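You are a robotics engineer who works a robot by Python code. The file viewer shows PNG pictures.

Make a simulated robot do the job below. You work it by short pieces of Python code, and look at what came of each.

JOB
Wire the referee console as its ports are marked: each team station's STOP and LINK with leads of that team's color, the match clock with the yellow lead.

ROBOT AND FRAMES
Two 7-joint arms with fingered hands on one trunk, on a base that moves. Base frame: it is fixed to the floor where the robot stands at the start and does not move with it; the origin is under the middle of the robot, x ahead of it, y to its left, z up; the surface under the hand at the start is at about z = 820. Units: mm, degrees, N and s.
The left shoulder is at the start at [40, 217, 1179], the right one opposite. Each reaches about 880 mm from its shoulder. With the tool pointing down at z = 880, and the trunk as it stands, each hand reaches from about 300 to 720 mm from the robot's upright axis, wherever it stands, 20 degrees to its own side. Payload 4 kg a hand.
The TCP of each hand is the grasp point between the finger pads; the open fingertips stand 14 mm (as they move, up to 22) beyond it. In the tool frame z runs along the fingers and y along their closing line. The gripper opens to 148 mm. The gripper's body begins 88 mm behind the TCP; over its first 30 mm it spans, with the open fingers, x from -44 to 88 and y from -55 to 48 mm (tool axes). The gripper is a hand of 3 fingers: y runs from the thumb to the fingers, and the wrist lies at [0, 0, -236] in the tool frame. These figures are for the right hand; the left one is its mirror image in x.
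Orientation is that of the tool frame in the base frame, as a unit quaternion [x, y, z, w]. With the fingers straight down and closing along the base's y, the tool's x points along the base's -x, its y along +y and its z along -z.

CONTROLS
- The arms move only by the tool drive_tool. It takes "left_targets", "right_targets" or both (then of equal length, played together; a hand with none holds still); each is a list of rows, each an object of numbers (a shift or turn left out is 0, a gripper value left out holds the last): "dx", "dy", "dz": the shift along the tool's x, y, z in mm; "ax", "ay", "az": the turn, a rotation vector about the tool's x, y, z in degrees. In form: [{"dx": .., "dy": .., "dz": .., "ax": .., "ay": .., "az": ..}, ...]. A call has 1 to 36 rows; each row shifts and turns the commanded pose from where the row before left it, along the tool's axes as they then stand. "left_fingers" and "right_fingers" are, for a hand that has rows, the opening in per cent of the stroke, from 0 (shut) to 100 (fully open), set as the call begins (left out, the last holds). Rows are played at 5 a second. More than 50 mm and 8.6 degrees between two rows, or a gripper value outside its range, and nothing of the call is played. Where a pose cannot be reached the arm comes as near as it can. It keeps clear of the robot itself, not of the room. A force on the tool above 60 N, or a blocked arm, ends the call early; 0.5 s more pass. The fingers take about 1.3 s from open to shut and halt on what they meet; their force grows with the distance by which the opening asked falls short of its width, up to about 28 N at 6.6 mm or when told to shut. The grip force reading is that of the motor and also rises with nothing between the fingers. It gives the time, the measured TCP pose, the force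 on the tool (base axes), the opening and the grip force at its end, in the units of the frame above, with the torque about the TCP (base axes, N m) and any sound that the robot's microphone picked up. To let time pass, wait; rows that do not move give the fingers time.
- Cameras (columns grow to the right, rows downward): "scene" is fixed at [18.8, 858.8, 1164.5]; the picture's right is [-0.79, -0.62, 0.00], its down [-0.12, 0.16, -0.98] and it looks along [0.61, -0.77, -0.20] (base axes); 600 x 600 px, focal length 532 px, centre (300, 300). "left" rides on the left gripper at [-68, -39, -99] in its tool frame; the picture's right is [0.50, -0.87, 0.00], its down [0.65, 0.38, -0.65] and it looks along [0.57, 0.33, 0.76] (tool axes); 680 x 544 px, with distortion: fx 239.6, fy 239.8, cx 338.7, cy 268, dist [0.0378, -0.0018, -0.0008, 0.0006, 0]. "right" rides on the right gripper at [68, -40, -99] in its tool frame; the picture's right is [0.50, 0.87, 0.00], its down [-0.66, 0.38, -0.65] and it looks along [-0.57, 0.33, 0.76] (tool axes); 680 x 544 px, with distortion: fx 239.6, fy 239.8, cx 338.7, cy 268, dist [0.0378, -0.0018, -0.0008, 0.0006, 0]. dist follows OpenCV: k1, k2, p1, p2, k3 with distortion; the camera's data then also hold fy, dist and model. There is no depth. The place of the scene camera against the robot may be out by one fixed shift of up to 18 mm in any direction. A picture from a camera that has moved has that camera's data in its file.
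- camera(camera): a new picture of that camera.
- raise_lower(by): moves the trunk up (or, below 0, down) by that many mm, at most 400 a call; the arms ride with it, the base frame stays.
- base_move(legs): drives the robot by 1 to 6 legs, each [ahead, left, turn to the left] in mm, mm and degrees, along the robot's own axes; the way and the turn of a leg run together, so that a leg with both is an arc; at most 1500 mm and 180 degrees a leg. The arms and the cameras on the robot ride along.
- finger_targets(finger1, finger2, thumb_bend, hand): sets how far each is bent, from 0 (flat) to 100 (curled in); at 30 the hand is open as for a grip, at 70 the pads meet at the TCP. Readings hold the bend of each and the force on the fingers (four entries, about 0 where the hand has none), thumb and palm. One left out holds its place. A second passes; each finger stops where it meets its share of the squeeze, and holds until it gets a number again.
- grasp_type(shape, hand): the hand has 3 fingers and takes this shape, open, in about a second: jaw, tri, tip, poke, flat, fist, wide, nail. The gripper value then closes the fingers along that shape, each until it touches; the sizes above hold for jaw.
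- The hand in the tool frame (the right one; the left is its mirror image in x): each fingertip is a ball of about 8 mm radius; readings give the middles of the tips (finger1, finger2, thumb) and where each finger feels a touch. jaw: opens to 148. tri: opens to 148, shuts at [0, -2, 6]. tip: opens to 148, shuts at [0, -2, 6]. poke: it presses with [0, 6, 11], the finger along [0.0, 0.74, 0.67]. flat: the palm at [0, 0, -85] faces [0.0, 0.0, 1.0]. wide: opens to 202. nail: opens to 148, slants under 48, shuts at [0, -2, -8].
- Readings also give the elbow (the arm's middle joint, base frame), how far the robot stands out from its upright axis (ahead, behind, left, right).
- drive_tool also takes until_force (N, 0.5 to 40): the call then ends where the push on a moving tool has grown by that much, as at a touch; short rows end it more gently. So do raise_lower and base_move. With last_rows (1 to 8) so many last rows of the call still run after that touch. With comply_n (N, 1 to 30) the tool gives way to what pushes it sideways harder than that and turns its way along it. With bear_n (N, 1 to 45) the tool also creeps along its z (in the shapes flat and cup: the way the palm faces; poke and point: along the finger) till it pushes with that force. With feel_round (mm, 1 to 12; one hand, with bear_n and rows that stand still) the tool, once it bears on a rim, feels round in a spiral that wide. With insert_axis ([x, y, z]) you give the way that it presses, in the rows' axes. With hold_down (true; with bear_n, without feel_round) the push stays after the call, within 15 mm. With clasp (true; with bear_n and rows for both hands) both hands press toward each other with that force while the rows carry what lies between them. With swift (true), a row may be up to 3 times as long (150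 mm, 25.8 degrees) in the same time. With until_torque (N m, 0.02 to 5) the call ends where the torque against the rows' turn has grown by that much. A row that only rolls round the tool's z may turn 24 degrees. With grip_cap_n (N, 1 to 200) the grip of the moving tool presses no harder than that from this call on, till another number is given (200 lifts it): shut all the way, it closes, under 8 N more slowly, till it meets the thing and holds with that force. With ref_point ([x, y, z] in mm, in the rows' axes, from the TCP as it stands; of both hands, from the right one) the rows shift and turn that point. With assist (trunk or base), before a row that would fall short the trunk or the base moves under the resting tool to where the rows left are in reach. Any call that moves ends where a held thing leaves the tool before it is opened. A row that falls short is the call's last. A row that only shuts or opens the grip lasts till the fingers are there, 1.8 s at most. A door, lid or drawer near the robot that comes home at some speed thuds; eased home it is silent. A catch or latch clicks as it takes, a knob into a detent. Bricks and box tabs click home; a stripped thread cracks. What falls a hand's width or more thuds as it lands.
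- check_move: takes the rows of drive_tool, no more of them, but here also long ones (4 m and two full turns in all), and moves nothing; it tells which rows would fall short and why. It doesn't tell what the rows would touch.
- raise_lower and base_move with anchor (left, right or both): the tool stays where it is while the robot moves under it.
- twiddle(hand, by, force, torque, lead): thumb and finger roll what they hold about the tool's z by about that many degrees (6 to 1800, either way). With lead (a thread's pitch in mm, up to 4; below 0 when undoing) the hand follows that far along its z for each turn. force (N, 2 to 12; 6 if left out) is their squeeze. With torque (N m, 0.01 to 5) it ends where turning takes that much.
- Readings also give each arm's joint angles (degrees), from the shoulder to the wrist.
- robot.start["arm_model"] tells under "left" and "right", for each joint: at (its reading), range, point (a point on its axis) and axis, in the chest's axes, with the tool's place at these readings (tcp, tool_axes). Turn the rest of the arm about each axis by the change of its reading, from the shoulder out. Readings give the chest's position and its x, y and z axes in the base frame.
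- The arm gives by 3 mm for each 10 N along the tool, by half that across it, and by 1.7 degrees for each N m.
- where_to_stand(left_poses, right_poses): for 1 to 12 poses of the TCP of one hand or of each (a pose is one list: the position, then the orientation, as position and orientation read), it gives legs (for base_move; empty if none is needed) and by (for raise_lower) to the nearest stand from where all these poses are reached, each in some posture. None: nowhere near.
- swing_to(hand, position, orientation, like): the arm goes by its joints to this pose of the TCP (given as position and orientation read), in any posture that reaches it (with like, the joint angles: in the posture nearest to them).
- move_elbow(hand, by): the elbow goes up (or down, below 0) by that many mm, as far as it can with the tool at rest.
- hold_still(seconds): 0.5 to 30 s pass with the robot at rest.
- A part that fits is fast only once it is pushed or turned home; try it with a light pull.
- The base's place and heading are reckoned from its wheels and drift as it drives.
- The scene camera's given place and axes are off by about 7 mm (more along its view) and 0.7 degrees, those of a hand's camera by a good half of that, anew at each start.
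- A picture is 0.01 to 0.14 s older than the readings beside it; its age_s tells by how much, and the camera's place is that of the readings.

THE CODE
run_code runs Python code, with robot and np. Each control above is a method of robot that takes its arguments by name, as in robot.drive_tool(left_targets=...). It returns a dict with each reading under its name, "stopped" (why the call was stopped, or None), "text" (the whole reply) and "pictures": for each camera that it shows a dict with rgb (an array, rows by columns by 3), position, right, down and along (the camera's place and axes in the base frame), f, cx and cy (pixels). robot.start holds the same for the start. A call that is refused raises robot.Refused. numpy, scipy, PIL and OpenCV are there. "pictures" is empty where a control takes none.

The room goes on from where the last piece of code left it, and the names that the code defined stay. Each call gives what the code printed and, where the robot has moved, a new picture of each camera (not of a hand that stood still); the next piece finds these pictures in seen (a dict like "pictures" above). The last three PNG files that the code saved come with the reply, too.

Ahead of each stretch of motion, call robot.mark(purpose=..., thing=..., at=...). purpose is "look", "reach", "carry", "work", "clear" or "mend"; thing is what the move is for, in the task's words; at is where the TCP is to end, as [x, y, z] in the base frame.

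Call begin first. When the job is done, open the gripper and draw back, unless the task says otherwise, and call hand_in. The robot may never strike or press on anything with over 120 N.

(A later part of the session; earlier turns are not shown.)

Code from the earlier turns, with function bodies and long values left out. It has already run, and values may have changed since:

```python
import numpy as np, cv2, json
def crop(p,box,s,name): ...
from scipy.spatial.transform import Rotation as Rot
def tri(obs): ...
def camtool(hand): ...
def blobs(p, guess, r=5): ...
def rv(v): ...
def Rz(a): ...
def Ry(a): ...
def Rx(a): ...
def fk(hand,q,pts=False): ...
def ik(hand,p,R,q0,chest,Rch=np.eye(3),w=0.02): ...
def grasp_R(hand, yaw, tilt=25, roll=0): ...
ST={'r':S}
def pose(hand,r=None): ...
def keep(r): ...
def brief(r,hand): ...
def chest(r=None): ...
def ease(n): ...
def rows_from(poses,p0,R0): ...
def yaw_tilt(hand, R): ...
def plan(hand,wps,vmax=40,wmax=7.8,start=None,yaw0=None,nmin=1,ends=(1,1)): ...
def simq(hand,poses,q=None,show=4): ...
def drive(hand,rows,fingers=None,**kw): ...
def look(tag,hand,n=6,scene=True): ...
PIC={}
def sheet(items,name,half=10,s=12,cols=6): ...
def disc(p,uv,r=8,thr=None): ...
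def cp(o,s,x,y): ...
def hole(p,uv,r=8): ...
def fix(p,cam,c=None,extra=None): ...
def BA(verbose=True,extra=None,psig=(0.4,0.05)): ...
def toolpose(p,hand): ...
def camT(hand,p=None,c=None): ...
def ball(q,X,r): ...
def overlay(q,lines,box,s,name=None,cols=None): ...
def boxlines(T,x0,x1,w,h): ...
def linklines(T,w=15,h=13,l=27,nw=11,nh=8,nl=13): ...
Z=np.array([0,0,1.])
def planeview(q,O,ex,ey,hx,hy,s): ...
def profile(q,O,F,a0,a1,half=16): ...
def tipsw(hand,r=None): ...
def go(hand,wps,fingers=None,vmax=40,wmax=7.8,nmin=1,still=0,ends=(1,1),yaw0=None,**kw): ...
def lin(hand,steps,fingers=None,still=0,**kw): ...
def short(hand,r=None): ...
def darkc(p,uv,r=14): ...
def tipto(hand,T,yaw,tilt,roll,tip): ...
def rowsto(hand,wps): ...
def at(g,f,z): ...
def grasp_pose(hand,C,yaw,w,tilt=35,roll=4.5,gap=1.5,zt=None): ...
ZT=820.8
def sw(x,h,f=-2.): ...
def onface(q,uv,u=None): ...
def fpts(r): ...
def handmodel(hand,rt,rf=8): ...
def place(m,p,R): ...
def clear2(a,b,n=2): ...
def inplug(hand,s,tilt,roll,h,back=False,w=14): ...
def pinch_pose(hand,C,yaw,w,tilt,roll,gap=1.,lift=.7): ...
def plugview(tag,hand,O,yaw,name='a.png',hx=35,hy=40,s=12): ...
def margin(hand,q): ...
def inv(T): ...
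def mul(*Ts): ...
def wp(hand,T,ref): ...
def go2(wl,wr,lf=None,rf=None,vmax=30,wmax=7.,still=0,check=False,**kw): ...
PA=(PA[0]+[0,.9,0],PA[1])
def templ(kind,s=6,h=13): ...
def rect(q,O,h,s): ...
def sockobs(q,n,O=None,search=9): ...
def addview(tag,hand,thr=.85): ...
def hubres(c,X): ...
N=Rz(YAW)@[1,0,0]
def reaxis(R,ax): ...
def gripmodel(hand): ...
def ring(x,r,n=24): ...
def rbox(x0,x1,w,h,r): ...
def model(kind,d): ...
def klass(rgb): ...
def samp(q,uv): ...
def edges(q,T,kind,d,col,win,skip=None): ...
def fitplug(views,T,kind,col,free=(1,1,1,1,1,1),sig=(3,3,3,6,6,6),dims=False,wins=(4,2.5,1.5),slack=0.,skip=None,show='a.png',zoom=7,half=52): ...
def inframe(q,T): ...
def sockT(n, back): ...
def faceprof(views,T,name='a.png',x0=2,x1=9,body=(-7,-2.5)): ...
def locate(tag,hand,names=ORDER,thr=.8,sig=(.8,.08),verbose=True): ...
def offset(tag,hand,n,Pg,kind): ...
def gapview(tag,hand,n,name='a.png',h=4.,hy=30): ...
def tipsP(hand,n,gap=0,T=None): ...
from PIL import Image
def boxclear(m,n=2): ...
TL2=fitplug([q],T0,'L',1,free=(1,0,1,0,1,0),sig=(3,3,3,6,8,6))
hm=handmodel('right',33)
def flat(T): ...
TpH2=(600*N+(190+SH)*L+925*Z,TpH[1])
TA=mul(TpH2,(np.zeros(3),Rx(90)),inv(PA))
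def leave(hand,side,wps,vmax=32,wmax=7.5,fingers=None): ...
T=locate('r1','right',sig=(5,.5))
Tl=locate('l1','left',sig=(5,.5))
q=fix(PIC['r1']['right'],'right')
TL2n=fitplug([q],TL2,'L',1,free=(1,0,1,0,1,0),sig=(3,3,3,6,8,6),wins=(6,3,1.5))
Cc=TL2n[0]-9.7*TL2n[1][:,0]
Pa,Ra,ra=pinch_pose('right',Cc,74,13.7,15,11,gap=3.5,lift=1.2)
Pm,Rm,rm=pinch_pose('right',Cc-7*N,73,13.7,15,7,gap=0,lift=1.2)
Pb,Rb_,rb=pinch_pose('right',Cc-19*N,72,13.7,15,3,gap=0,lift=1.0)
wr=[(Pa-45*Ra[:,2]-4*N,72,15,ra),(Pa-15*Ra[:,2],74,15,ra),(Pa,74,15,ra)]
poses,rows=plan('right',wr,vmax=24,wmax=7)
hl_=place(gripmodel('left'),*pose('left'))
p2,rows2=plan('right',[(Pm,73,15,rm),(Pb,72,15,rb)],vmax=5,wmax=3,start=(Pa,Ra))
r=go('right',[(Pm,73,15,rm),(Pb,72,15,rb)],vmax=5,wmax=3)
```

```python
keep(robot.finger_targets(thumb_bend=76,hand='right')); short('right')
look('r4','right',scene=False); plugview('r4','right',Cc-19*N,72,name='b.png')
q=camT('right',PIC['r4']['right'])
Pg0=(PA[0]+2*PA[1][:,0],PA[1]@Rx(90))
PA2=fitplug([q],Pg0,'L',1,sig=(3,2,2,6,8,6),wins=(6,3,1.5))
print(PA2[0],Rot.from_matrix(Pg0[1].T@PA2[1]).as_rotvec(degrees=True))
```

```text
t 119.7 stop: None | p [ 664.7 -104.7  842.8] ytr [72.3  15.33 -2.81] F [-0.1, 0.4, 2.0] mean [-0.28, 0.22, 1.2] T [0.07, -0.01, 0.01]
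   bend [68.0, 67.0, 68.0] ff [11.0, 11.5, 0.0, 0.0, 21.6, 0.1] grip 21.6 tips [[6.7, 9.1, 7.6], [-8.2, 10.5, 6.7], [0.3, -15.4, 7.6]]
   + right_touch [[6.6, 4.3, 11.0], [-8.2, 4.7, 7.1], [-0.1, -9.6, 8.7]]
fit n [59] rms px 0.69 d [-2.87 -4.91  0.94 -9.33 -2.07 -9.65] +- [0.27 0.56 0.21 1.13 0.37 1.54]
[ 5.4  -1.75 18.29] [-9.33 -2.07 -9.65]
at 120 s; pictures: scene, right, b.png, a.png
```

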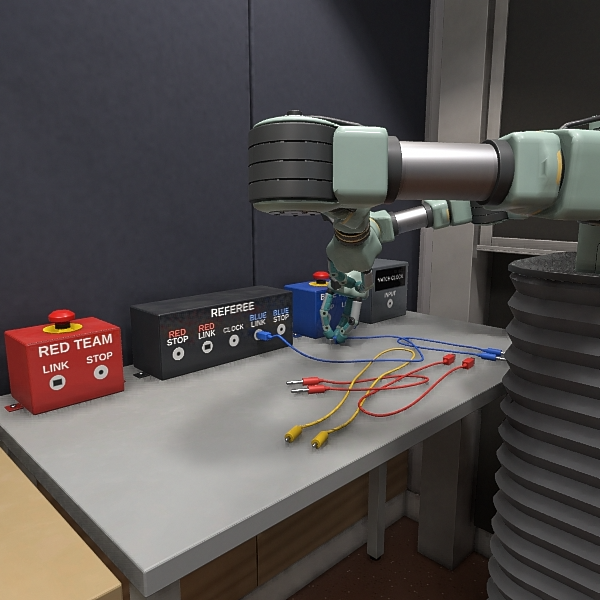

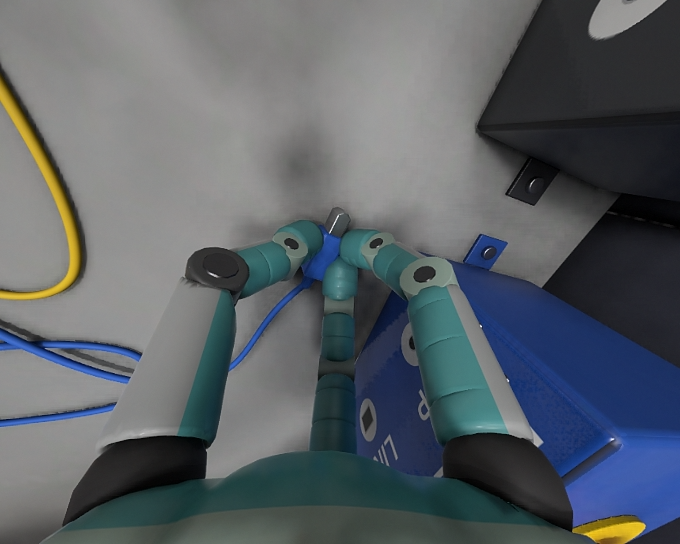

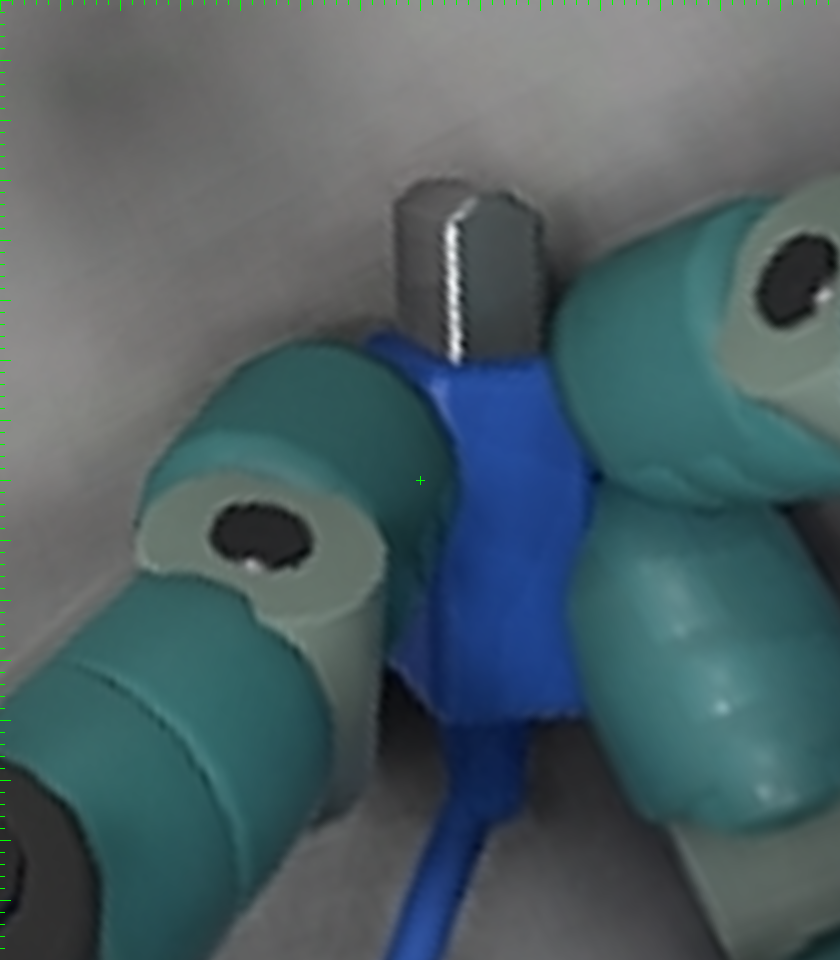

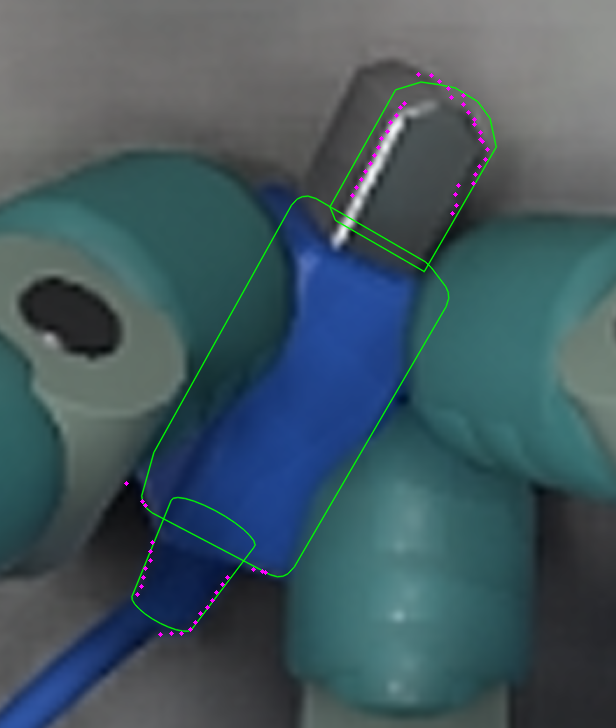

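```python
p,R=pose('right'); y0,t0,r0=yaw_tilt('right',R)
wr=[(p+14*Z-2*N,y0,t0,r0),(p+55*Z-45*N,45,10,8),wp('right',TA,0)]
poses,rows=plan('right',wr,vmax=22,wmax=7.8)
hg=gripmodel('right')
print([boxclear(place(hg,*x),1)[0][0] for x in poses],[clear2(place(hg,*x),hl_,1)[0][1] for x in poses],len(rows))
ck=robot.check_move(right_targets=rows)['text']; print(ck[:200])
if 'every row' in ck and min(boxclear(place(hg,*x),1)[0][0] for x in poses)>8:
    robot.mark(purpose='carry',thing='second blue LINK plug',at=[float(v) for v in TA[0]])
    r=drive('right',rows); short('right')
    look('r5','right'); look('l5','left',scene=False)
    crop(PIC['r5']['right'],(250,170,430,340),5,'a.png'); Image.fromarray(PIC['l5']['left']['rgb']).resize((1360,1088)).save('b.png')
```

```text
[21.1, 32.2, 39.3, 45.6, 51.0, 54.4, 58.4, 62.9, 68.0, 73.6, 79.6, 85.8, 92.3, 98.8, 103.1, 105.5, 107.0] [70.9, 66.3, 65.0, 66.3, 68.2, 65.9, 61.8, 58.5, 55.9, 53.9, 52.4, 51.9, 52.1, 52.8, 53.8, 54.8, 55.4] 17
every row is in reach
right fingertips at the last pose, as now bent (base frame): [[589.0, -81.0, 921.0], [575.0, -74.0, 922.0], [593.0, -63.0, 938.0]]
t 123.7 stop: None | p [585.  -76.4 933.4] ytr [-34.39  -5.18  42.97] F [0.8, -0.6, -0.6] mean None T [0.0, 0.0, -0.01]
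   bend [68.0, 68.0, 68.0] ff [10.3, 11.7, 0.0, 0.1, 21.3, 0.1] grip 21.4 tips [[6.4, 7.7, 6.6], [-7.5, 8.2, 6.5], [0.3, -15.4, 7.6]]
   + right_touch [[6.3, 3.4, 9.6], [-8.0, 3.7, 6.5], [-0.3, -10.9, 9.0]]
   + right joints allow a turn about the tool's z of [220.0, -170.0]
at 124 s; pictures: scene, right, a.png, b.png
```

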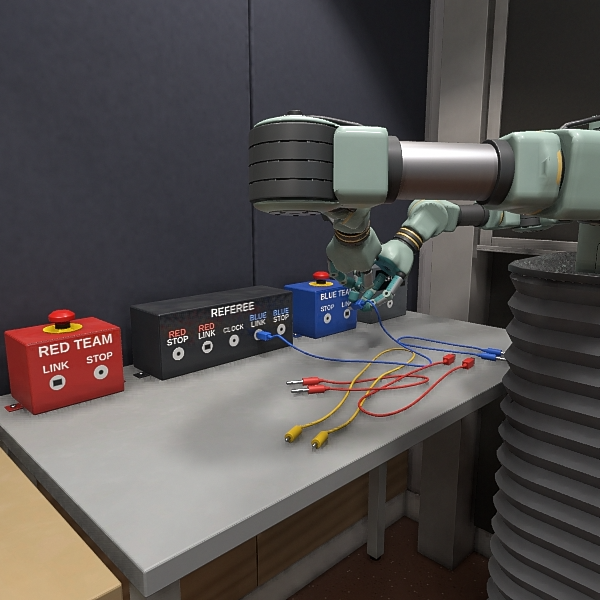

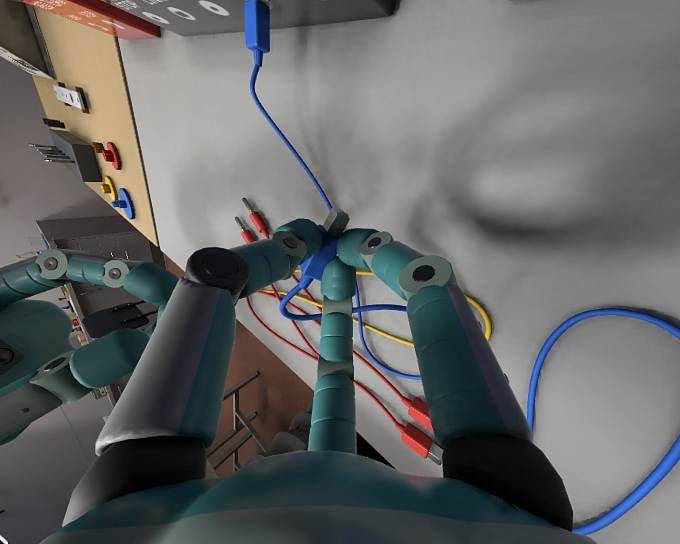

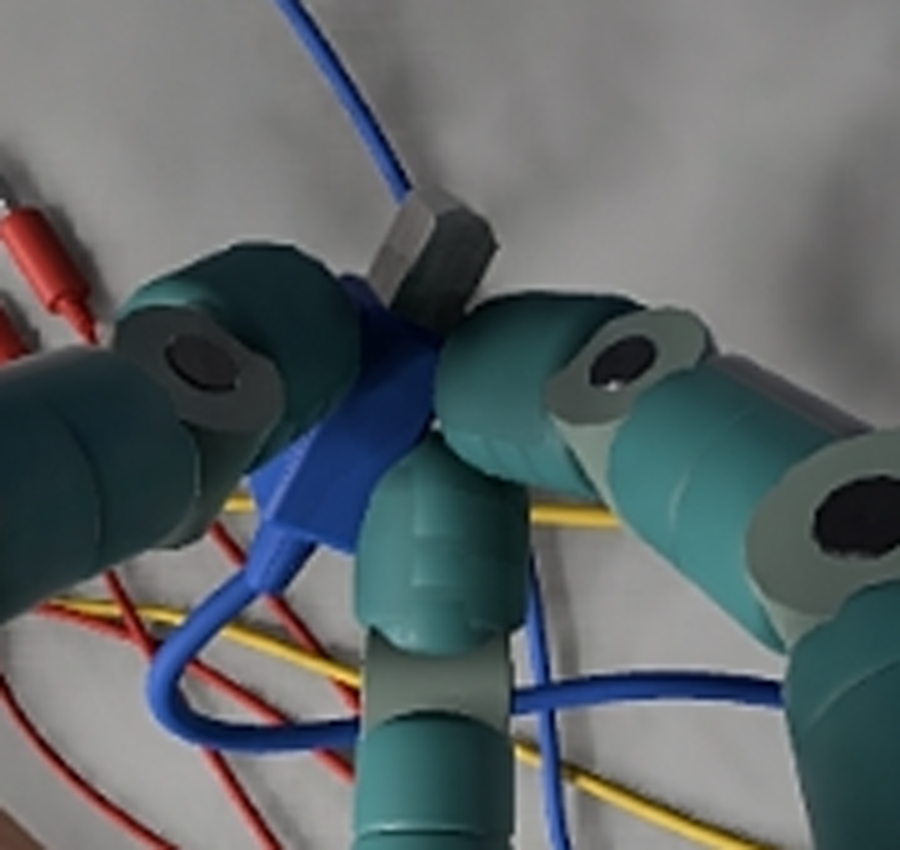

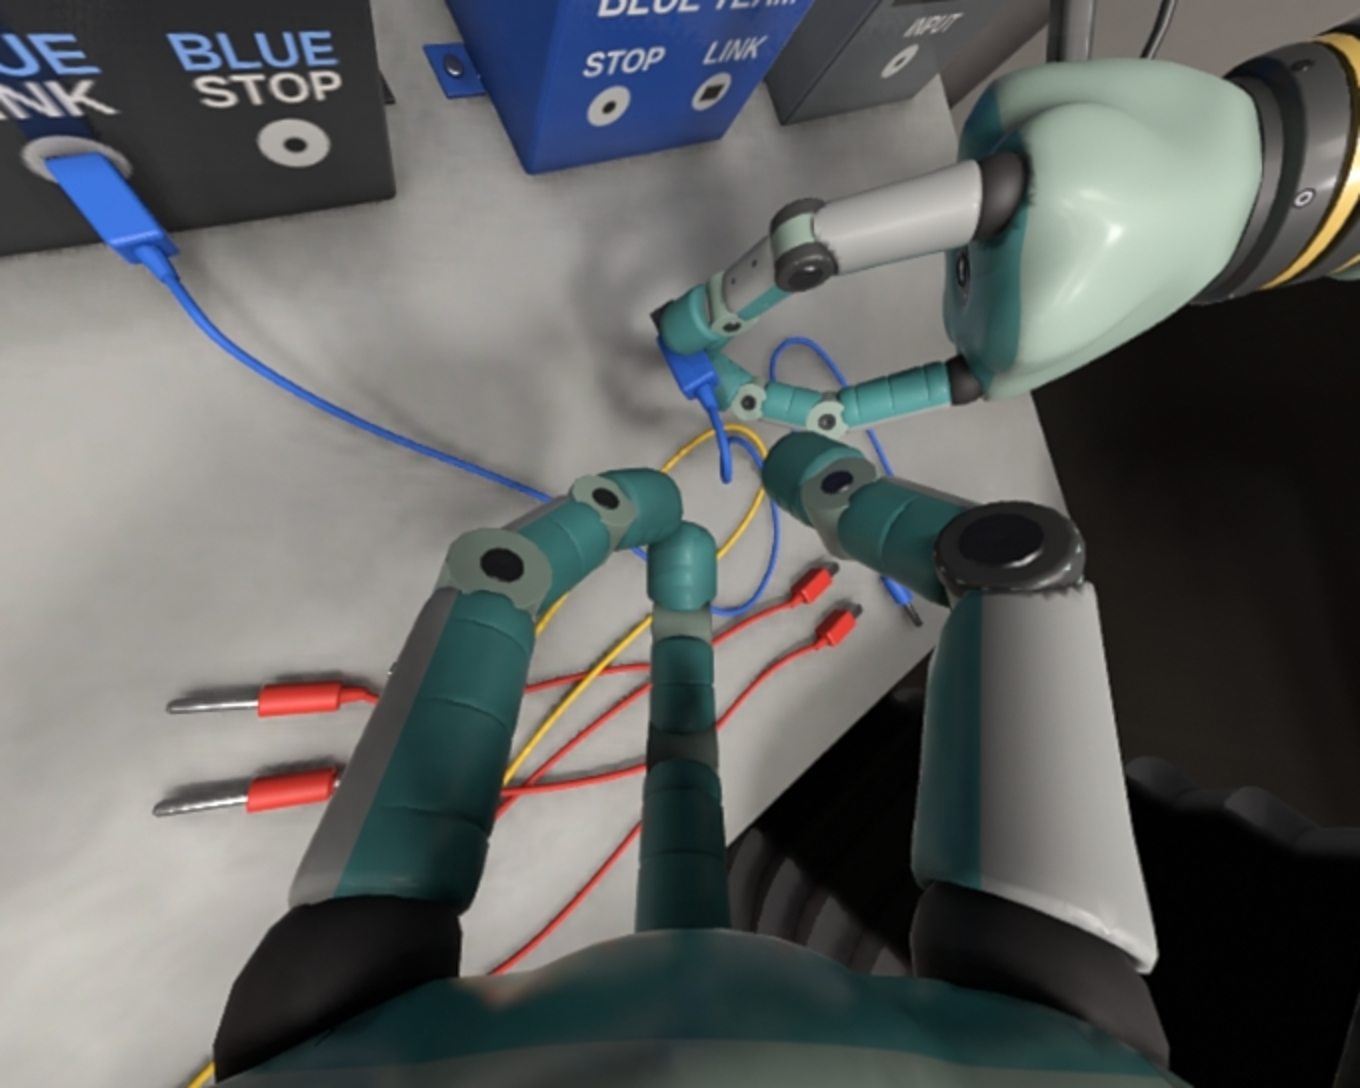

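```python
def stereo(tr,tl,T0,kind,col,sig=(3,3,3,8,8,8),wins=(5,3,1.5),slack=1.,first='right',**kw):
    v={'right':fix(PIC[tr]['right'],'right'),'left':fix(PIC[tl]['left'],'left')}
    return fitplug([v[first],v['left' if first=='right' else 'right']],T0,kind,col,sig=sig,wins=wins,slack=slack,**kw)
TAm=toolpose(PIC['r5']['right'],'right')
W0=mul(TAm,(np.array([7.5,-3.5,14.5]),PA[1]@Rx(-90)))
Wp=stereo('r5','l5',W0,'L',1)
Pg=mul(inv(TAm),Wp); print(Pg[0],Rot.from_matrix((PA[1]@Rx(-90)).T@Pg[1]).as_rotvec(degrees=True)); print(Wp[0]-TpH2[0],Rot.from_matrix(TpH2[1].T@Wp[1]).as_rotvec(degrees=True))
```

```text
fit n [70, 46] rms px 0.42 d [-1.43  2.6   0.85  5.61 -0.32  4.58] +- [0.12 0.4  0.12 0.71 0.19 0.31] shift [[ 0.38  2.05 -1.22]]
[ 5.44 -4.36 16.63] [ 5.61 -0.32  4.58]
[ 1.05  2.8  -0.3 ] [ 5.49 -0.13  4.16]
at 124 s; pictures: a.png
```

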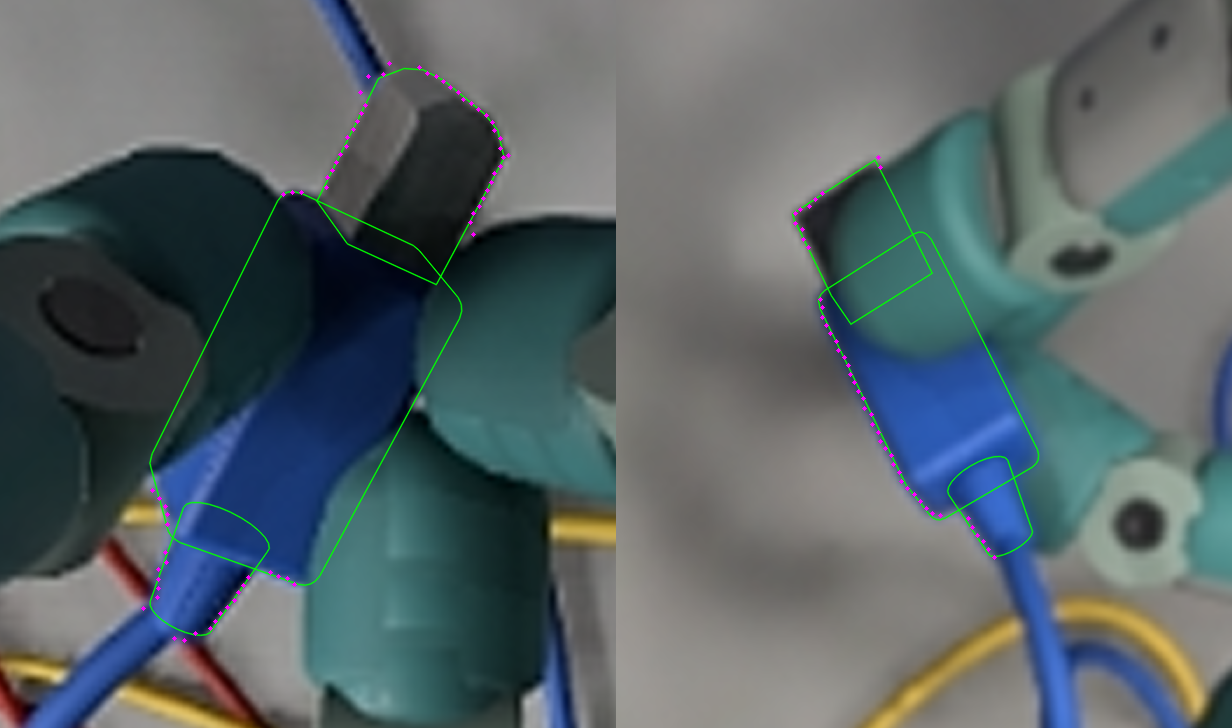

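```python
Wl=(Wp[0]+np.array([.38,2.05,-1.22]),Wp[1])
TB=mul(Wl,inplug('left',20.5,43,0,1)); side=Wl[1][:,1]
hr_=place(gripmodel('right'),*pose('right')); hlo=gripmodel('left')
for b in(40,25,16,8,0):
    print(b,clear2(place(hlo,TB[0]-b*TB[1][:,2]+4*side,TB[1]),hr_,3))
print('closed',clear2(place(handmodel('left',19),*TB),hr_,3))
wl=[wp('left',(TB[0]-55*TB[1][:,2]+4*side,TB[1]),0),wp('left',(TB[0]-16*TB[1][:,2]+4.5*side,TB[1]),0)]
poses,rows=plan('left',wl,vmax=18,wmax=6)
ck=robot.check_move(left_targets=rows_from(poses+[TB],*pose('left')))['text']; print(ck[:200])
if 'every row' in ck:
    robot.mark(purpose='reach',thing='second blue LINK plug',at=[float(v) for v in TB[0]])
    r=drive('left',rows); short('left')
    look('r6','right',scene=False); look('l6','left',scene=False)
    Wp=stereo('r6','l6',Wl,'L',1,first='left',half=70,zoom=5)
    print(Wp[0]-Wl[0],Rot.from_matrix(Wl[1].T@Wp[1]).as_rotvec(degrees=True))
    Tl=toolpose(PIC['l6']['left'],'left'); Pi=mul(inv(Wp),Tl); print(Pi[0]+np.array(ST['r']['left_fingertips'])@Pi[1].T)
```

```text
40 [(('thnail', 'th1'), 13.8), (('thnail', 'th0'), 15.2), (('th0', 'th1'), 16.7)]
25 [(('thnail', 'th1'), 7.6), (('thnail', 'th0'), 8.1), (('th0', 'th1'), 8.4)]
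16 [(('th0', 'th1'), 5.8), (('th0', 'th0'), 5.8), (('thnail', 'th0'), 7.5)]
8 [(('th0', 'th0'), 4.8), (('th0', 'th1'), 5.1), (('thnail', 'f-0'), 7.7)]
0 [(('th0', 'f-0'), 3.5), (('th0', 'th1'), 4.8), (('th0', 'th0'), 5.1)]
closed [(('thnail', 'f-0'), -2.9), (('th0', 'f-0'), -1.6), (('thnail', 'f+0'), 2.4)]
every row is in reach
left fingertips at the last pose, as now bent (base frame): [[586.0, -48.0, 926.0], [572.0, -50.0, 922.0], [577.0, -79.0, 945.0]]
t 125.4 stop: None | p [571.5 -35.7 939.6] ytr [ -2.84  20.8  -36.23] F [0.1, 0.7, 1.1] mean None T [-0.01, 0.01, -0.01]
   bend [69.0, 70.0, 57.0] ff [0.0, 0.1, 0.1, 0.0, 0.0, 0.0] grip 0.1 tips [[-7.5, 4.0, 5.5], [6.9, 3.9, 6.8], [0.7, -32.7, 5.9]]
   + right_touch [[5.6, 4.3, 9.5], [-7.5, 2.7, 5.3], [-0.3, -11.1, 8.7]]
   + left joints allow a turn about the tool's z of [220.0, -240.0]
fit n [68, 56] rms px 0.46 d [ 0.67  1.04 -2.59  0.52  0.19  0.46] +- [0.25 0.18 0.62 0.72 0.22 0.24] shift [[-0.41 -1.32  3.6 ]]
[-0.4  -0.72 -2.75] [0.52 0.19 0.46]
[[-26.34  17.36  22.35]
 [-35.9   17.24  11.5 ]
 [-32.18 -19.35  16.62]]
at 126 s; pictures: scene, left, a.png
```

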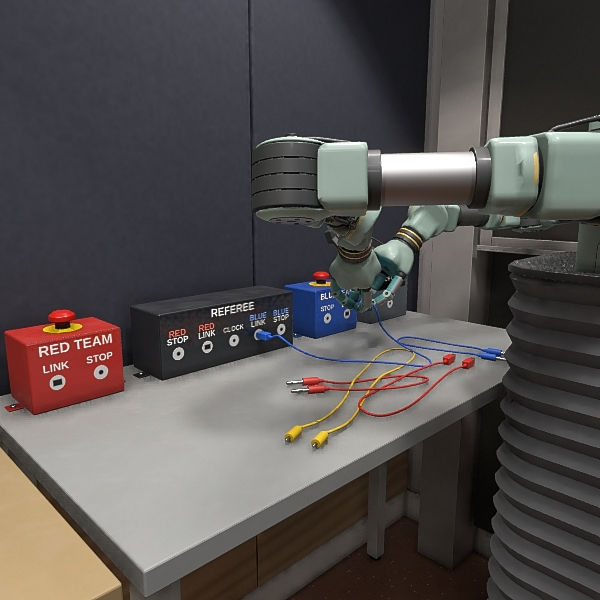

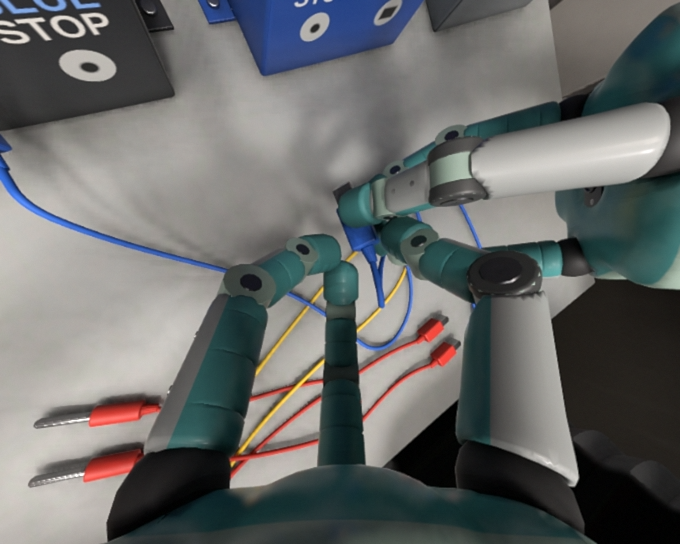

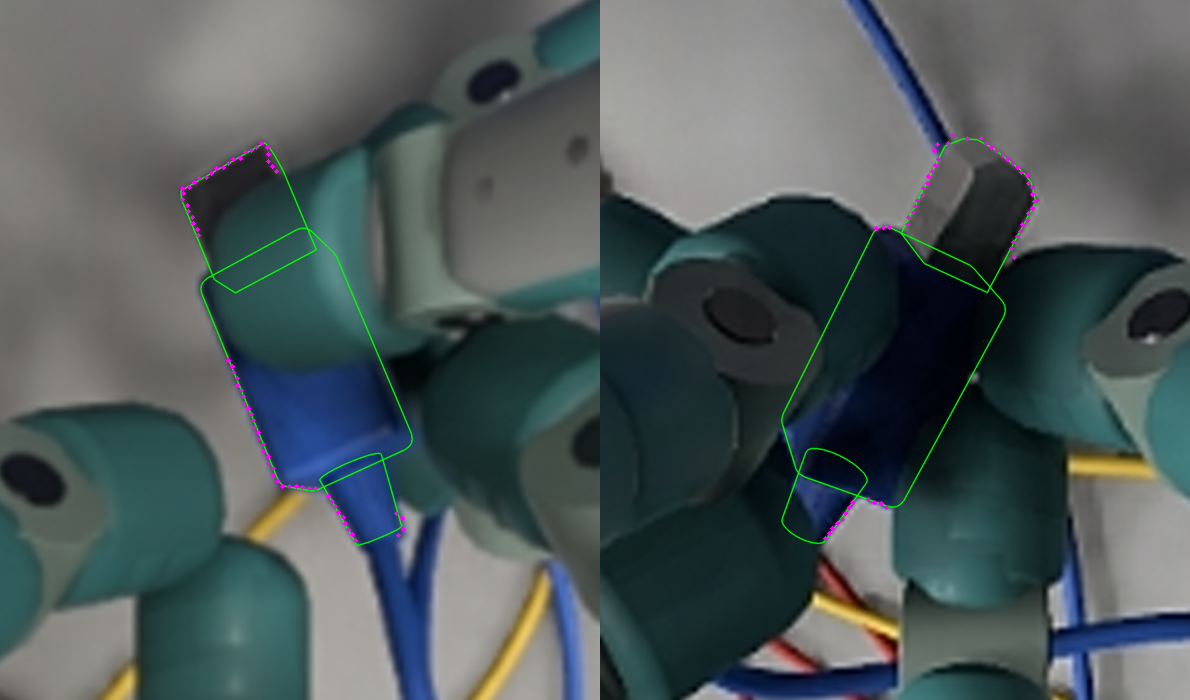

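```python
zt=pose('left')[1][:,2]
r=lin('left',[6*zt,6*zt,4.3*zt-.8*side,-2.6*side-.5*Wl[1][:,2]]); short('left'); print(r['right_ft_force'],r['right_finger forces'])
if not r['stopped'] and np.linalg.norm(r['left_ft_force'])<5:
    keep(robot.finger_targets(thumb_bend=75,hand='left')); short('left'); print(ST['r']['right_ft_force'],ST['r']['right_finger forces'],ST['r']['right_fingertips'])
look('r7','right',scene=False); look('l7','left',scene=False)
Wp=stereo('r7','l7',Wl,'L',1,first='left',half=70,zoom=5,slack=.6)
Tl=toolpose(PIC['l7']['left'],'left'); Pi=mul(inv(Wp),Tl); print(Pi[0]+np.array(ST['r']['left_fingertips'])@Pi[1].T)
```

```text
t 127.2 stop: None | p [576.7 -48.5 929.7] ytr [ -2.84  20.8  -36.23] F [-0.9, 1.0, -0.6] mean None T [0.02, 0.02, 0.01]
   bend [69.0, 70.0, 57.0] ff [0.8, 0.9, 0.1, 0.0, 0.1, 0.0] grip 0.9 tips [[-7.5, 4.0, 5.5], [6.9, 3.9, 6.8], [0.7, -32.7, 5.9]]
   + left_touch [[-4.4, 1.2, 6.4], [3.9, 0.7, 6.1], None]
   + right_touch [[5.9, 3.7, 9.5], [-7.9, 4.3, 6.0], [0.2, -11.1, 9.2]]
   + left joints allow a turn about the tool's z of [230.0, -230.0]
[0.0, -1.0, -0.3] [10.4, 12.0, 0.0, 0.0, 21.4, 0.0]
t 128.5 stop: None | p [577.8 -50.  930.6] ytr [ -3.23  21.08 -36.54] F [-1.0, -1.6, 2.2] mean [-0.32, -1.11, 1.88] T [-0.09, -0.02, -0.04]
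   bend [69.0, 69.0, 67.0] ff [11.3, 10.1, 0.0, 0.0, 23.5, 0.0] grip 22.4 tips [[-7.1, 7.0, 6.7], [8.3, 7.2, 6.1], [-0.2, -18.6, 8.6]]
   + left_touch [[-6.4, 1.8, 6.1], [7.1, 1.3, 5.6], [0.2, -15.4, 8.8]]
   + right_touch [[4.1, 3.3, 10.9], [-7.9, 1.9, 7.1], [-0.1, -12.0, 9.2]]
[0.5, 2.0, -3.6] [8.7, 12.4, 0.0, 0.1, 20.2, 0.1] [[7.1, 6.5, 7.0], [-7.5, 8.2, 6.5], [0.3, -15.4, 7.6]]
fit n [46, 42] rms px 0.4 d [-0.44  2.73 -1.85  1.72 -2.03  0.87] +- [0.16 0.14 0.44 0.89 1.19 0.32] shift [[-1.51 -0.31 -0.08]]
[[-13.02  12.96   7.99]
 [-25.    13.07  -1.71]
 [-17.39 -12.73   2.79]]
at 128 s; pictures: scene, left, a.png
```

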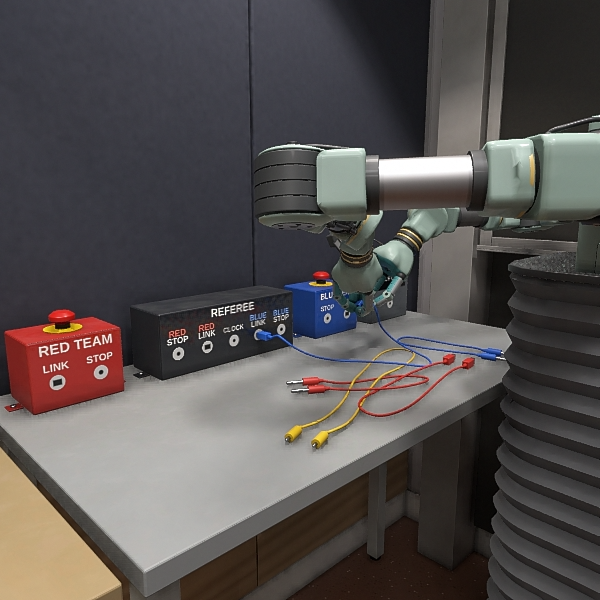

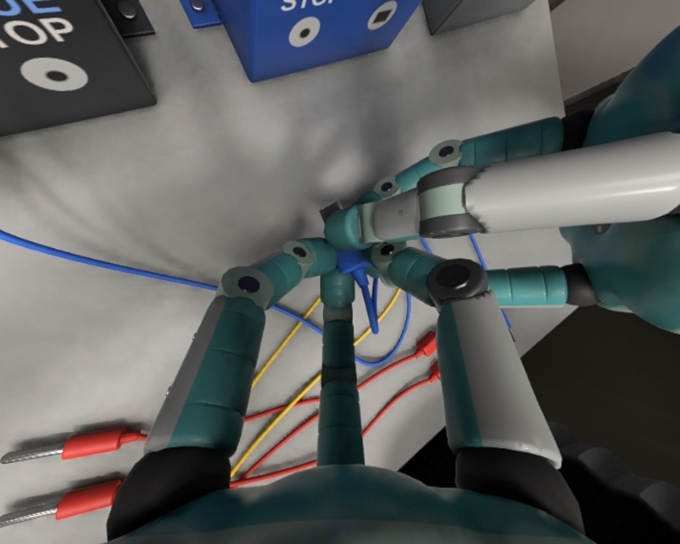

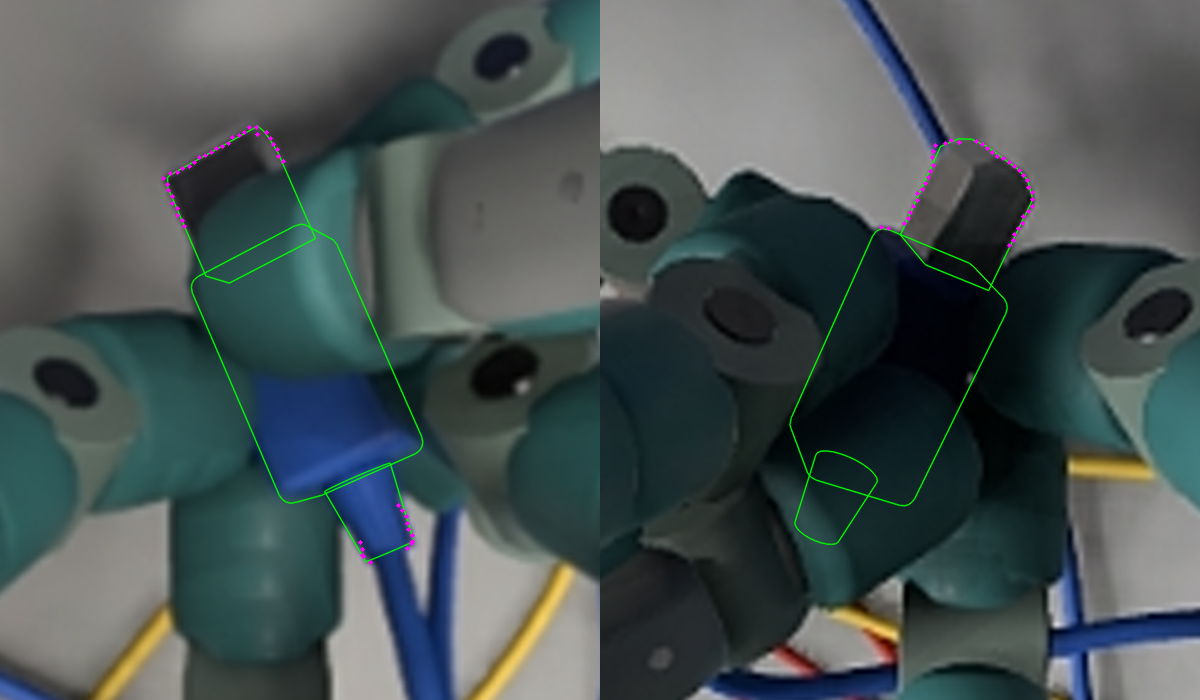

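```python
robot.mark(purpose='clear',thing='second blue LINK plug',at=[float(v) for v in pose('right')[0]-47*pose('right')[1][:,2]])
keep(robot.finger_targets(finger1=63,finger2=63,thumb_bend=61,hand='right')); short('right'); short('left')
zt=pose('right')[1][:,2]
r=lin('right',[-6*zt,-14*zt,-18*zt,-10*zt]); short('right'); short('left')
look('r8','right',scene=False); look('l8','left',scene=False)
Wp=stereo('r8','l8',Wp,'L',1,first='left',half=60,zoom=6,slack=.7)
Tl=toolpose(PIC['l8']['left'],'left'); PB=mul(inv(Tl),Wp); Pi=inv(PB); print(PB[0],yaw_tilt('left',Pi[1]),Pi[0]+np.array(ST['r']['left_fingertips'])@Pi[1].T)
```

```text
t 129.8 stop: None | p [584.9 -77.5 933.2] ytr [-34.56  -5.32  42.82] F [-0.5, -0.1, 0.4] mean [-0.15, 0.4, -0.4] T [-0.02, 0.0, 0.04]
   bend [63.0, 63.0, 61.0] ff [0.0, 0.5, 0.1, 0.0, 0.0, 0.1] grip 0.1 tips [[18.2, 9.2, 5.1], [-17.2, 11.8, 5.4], [-0.4, -24.9, 6.5]]
   + left_touch [[-7.9, 2.2, 7.0], [6.0, 3.9, 7.0], [-0.3, -14.1, 8.6]]
   + right_touch [None, [-17.8, 3.8, 7.3], None]
t 129.8 stop: None | p [576.3 -48.8 929.3] ytr [ -2.84  20.8  -36.23] F [0.6, 0.0, 0.4] mean [-0.04, -0.14, 0.48] T [-0.01, -0.03, -0.02]
   bend [68.0, 69.0, 67.0] ff [11.9, 12.7, 0.0, 0.0, 22.3, 0.0] grip 23.1 tips [[-8.1, 7.7, 7.4], [6.3, 6.6, 6.5], [-0.2, -18.6, 8.6]]
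   + left_touch [[-7.9, 2.2, 7.0], [6.0, 3.9, 7.0], [-0.3, -14.1, 8.6]]
   + right_touch [None, [-17.8, 3.8, 7.3], None]
t 131.9 stop: None | p [ 569.3 -105.4  968.6] ytr [-34.57  -5.26  42.99] F [-0.8, 0.1, -0.4] mean None T [0.01, 0.02, -0.02]
   bend [63.0, 63.0, 62.0] ff [0.1, 0.0, 0.0, 0.0, 0.0, 0.0] grip 0.1 tips [[18.2, 9.2, 5.1], [-17.7, 9.6, 6.2], [-0.4, -24.9, 6.5]]
   + left_touch [[-6.8, 2.6, 6.7], [6.1, 1.4, 6.7], [0.3, -14.0, 9.3]]
   + right joints allow a turn about the tool's z of [220.0, -170.0]
t 131.9 stop: None | p [576.3 -49.1 929.3] ytr [ -2.84  20.8  -36.23] F [-0.9, 0.0, 0.6] mean None T [-0.02, -0.03, -0.01]
   bend [69.0, 69.0, 67.0] ff [11.9, 12.4, 0.0, 0.0, 22.4, 0.1] grip 23.4 tips [[-8.1, 5.3, 5.8], [5.5, 7.0, 5.6], [-0.2, -18.6, 8.6]]
   + left_touch [[-6.8, 2.6, 6.7], [6.1, 1.4, 6.7], [0.3, -14.0, 9.3]]
   + right joints allow a turn about the tool's z of [220.0, -170.0]
fit n [88, 51] rms px 0.52 d [ 1.87  0.94 -0.14  2.98  1.26 -1.21] +- [0.16 0.12 0.47 0.71 0.65 0.21] shift [[-1.06 -0.9  -0.12]]
[-13.39  -6.17  22.04] (np.float64(0.5038712402768913), np.float64(42.50923545492362), np.float64(-4.496657410085365)) [[-14.97  11.96   7.47]
 [-25.14  12.86  -1.68]
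 [-18.69 -12.48   1.97]]
at 132 s; pictures: scene, right, a.png
```

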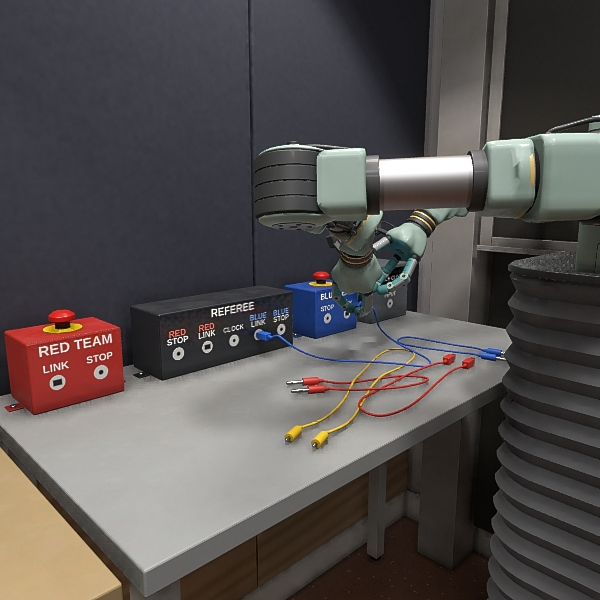

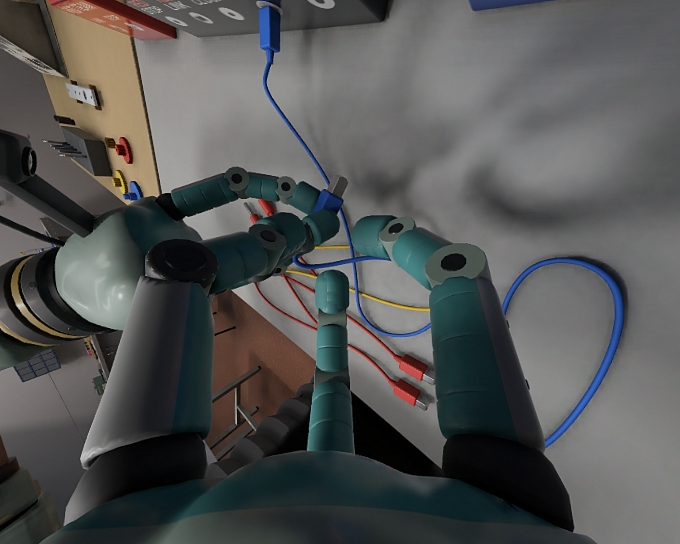

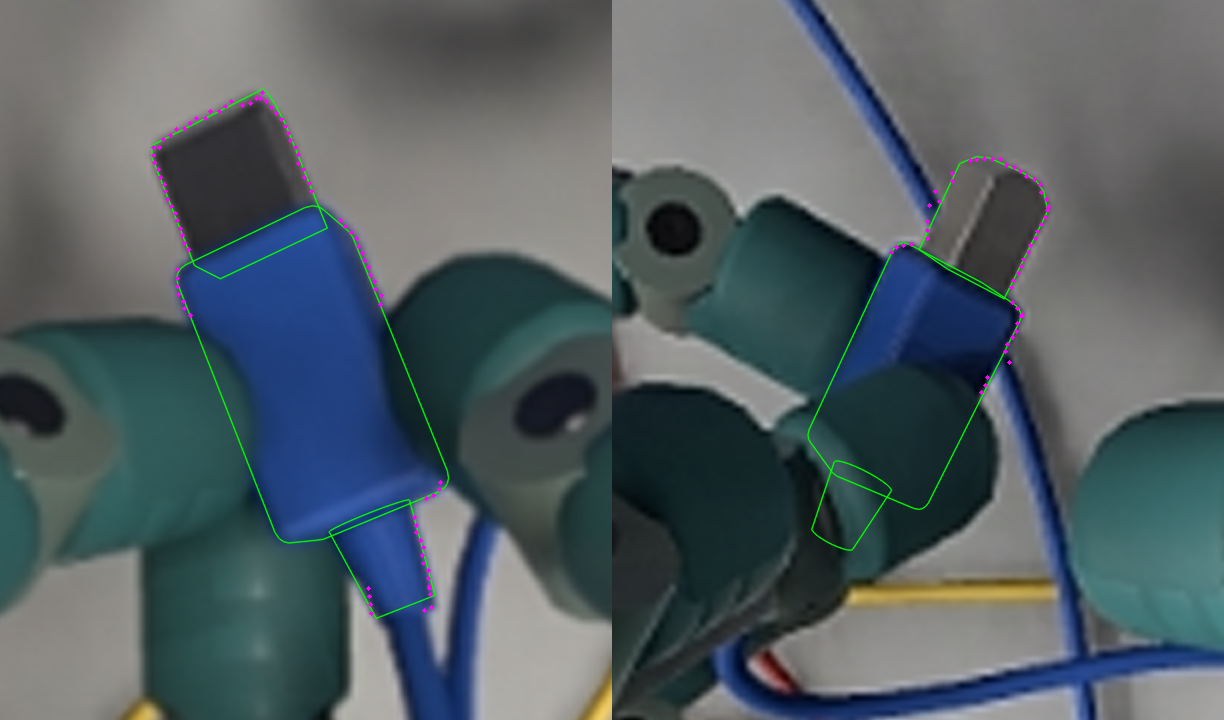

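```python
TI=mul(sockT('BL',13.2+14),inv(PB)); pl0,Rl0=pose('left'); pr0,Rr0=pose('right')
wl=[(pl0+np.array([25,-25,-8]),-4,28,-26),wp('left',(TI[0]-22*N+10*Z,TI[1]),0),wp('left',TI,0)]
wr=[(pr0+np.array([-35,-110,30]),-45,0,38),(np.array([470,-350,1000.]),-80,8,20)]
n=15
pl,rl=plan('left',wl,30,7,nmin=n); pr,rr=plan('right',wr,30,7,nmin=n); print(len(rl),len(rr))
hgl=gripmodel('left'); hgr=gripmodel('right')
print([clear2(place(hgl,*a),place(hgr,*b),1)[0][1] for a,b in zip(pl,pr)],[boxclear(place(hgl,*a),1)[0][0] for a in pl],boxclear(place(hgl,*mul(sockT('BL',1.3),inv(PB)))))
print(robot.check_move(left_targets=rl,right_targets=rr)['text'][:300])
```

```text
15 15
[12.6, 18.8, 30.3, 43.7, 56.0, 65.4, 73.0, 80.4, 87.4, 90.6, 82.2, 75.9, 76.7, 86.9, 93.7] [124.0, 117.2, 111.0, 106.3, 99.0, 92.5, 88.0, 84.3, 80.7, 76.8, 72.4, 66.5, 56.8, 43.1, 35.4] [(9.5, 'blue', 'f-nail'), (42.4, 'btnB', 'f-1')]
every row is in reach
left fingertips at the last pose, as now bent (base frame): [[667.0, -191.0, 872.0], [656.0, -190.0, 863.0], [660.0, -216.0, 867.0]]
right fingertips at the last pose, as now bent (base frame): [[466.0, -371.0, 993.0], [461.0, -335.0, 988.0], [496.0, -347.0, 1002.0]]
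at 132 s; pictures: scene
```

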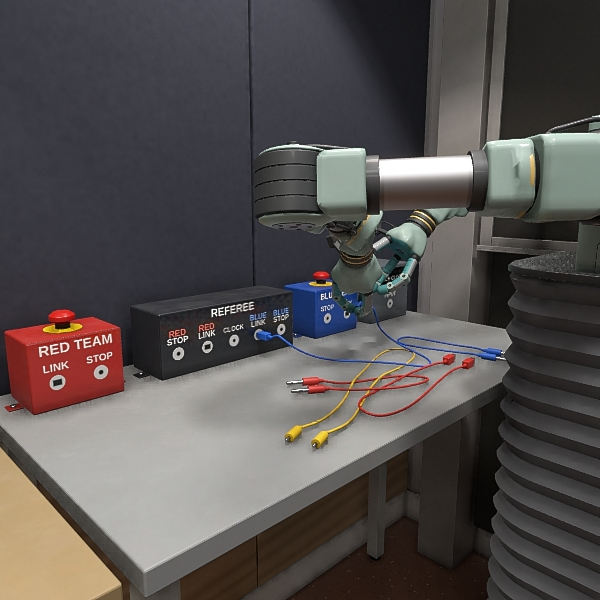

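```python
robot.mark(purpose='carry',thing='second blue LINK plug',at=[float(v) for v in TI[0]])
r=keep(robot.drive_tool(left_targets=rl,right_targets=rr)); short('left')
look('l9','left'); look('r9','right',scene=False)
PB1=fitplug([camT('left',PIC['l9']['left'])],PB,'L',1,sig=(.7,.7,.3,.5,.7,1.5),wins=(2.5,1.5),half=70,zoom=6)
e,ang,T=offset('l9','left','BL',PB1,'L'); print(T[0]-pose('left')[0])
Image.fromarray(PIC['r9']['right']['rgb']).resize((1360,1088)).save('b.png')
```

```text
t 133.2 stop: stopped in row 4 (right hand): the arm was blocked (forearm on something outside); the commanded pose is now the measured one | p [589.7 -58.9 925.4] ytr [ -3.89  24.94 -31.14] F [0.8, -0.6, -0.4] mean None T [-0.05, 0.03, -0.03]
   bend [69.0, 69.0, 67.0] ff [12.0, 12.4, 0.0, 0.1, 22.3, 0.0] grip 23.0 tips [[-8.1, 5.3, 5.8], [5.5, 7.0, 5.6], [-0.2, -18.6, 8.6]]
   + left_touch [[-7.7, 1.1, 7.1], [6.5, 1.9, 7.5], [-0.3, -13.9, 9.2]]
   + left joints allow a turn about the tool's z of [220.0, -230.0]
   + right joints allow a turn about the tool's z of [220.0, -170.0]
   + the right forearm leant on something, up to 24 N 
   + stops so far 1
   + stopped in row 4 (right hand) the arm was blocked (forearm on something outside); the commanded pose is now the measured one
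fit n [90] rms px 0.58 d [-0.06  0.01 -0.03 -0.3   0.38  0.18] +- [0.11 0.06 0.25 0.5  0.73 0.21]
seen ['cBS', 'BS', 'BL'] shift NLZ [ 0.29 -0.03 -0.  ] +- [0.2  0.23 0.29] res [ 0.   0.1  0.   0.  -0.1 -0.1]
tip to port: ahead, left, up [-98.2  120.95  48.92] roll pitch yaw [-28.23  15.11  -5.74]
[ 2.88 -0.83  0.73]
at 133 s; pictures: scene, right, left, a.png, b.png
```

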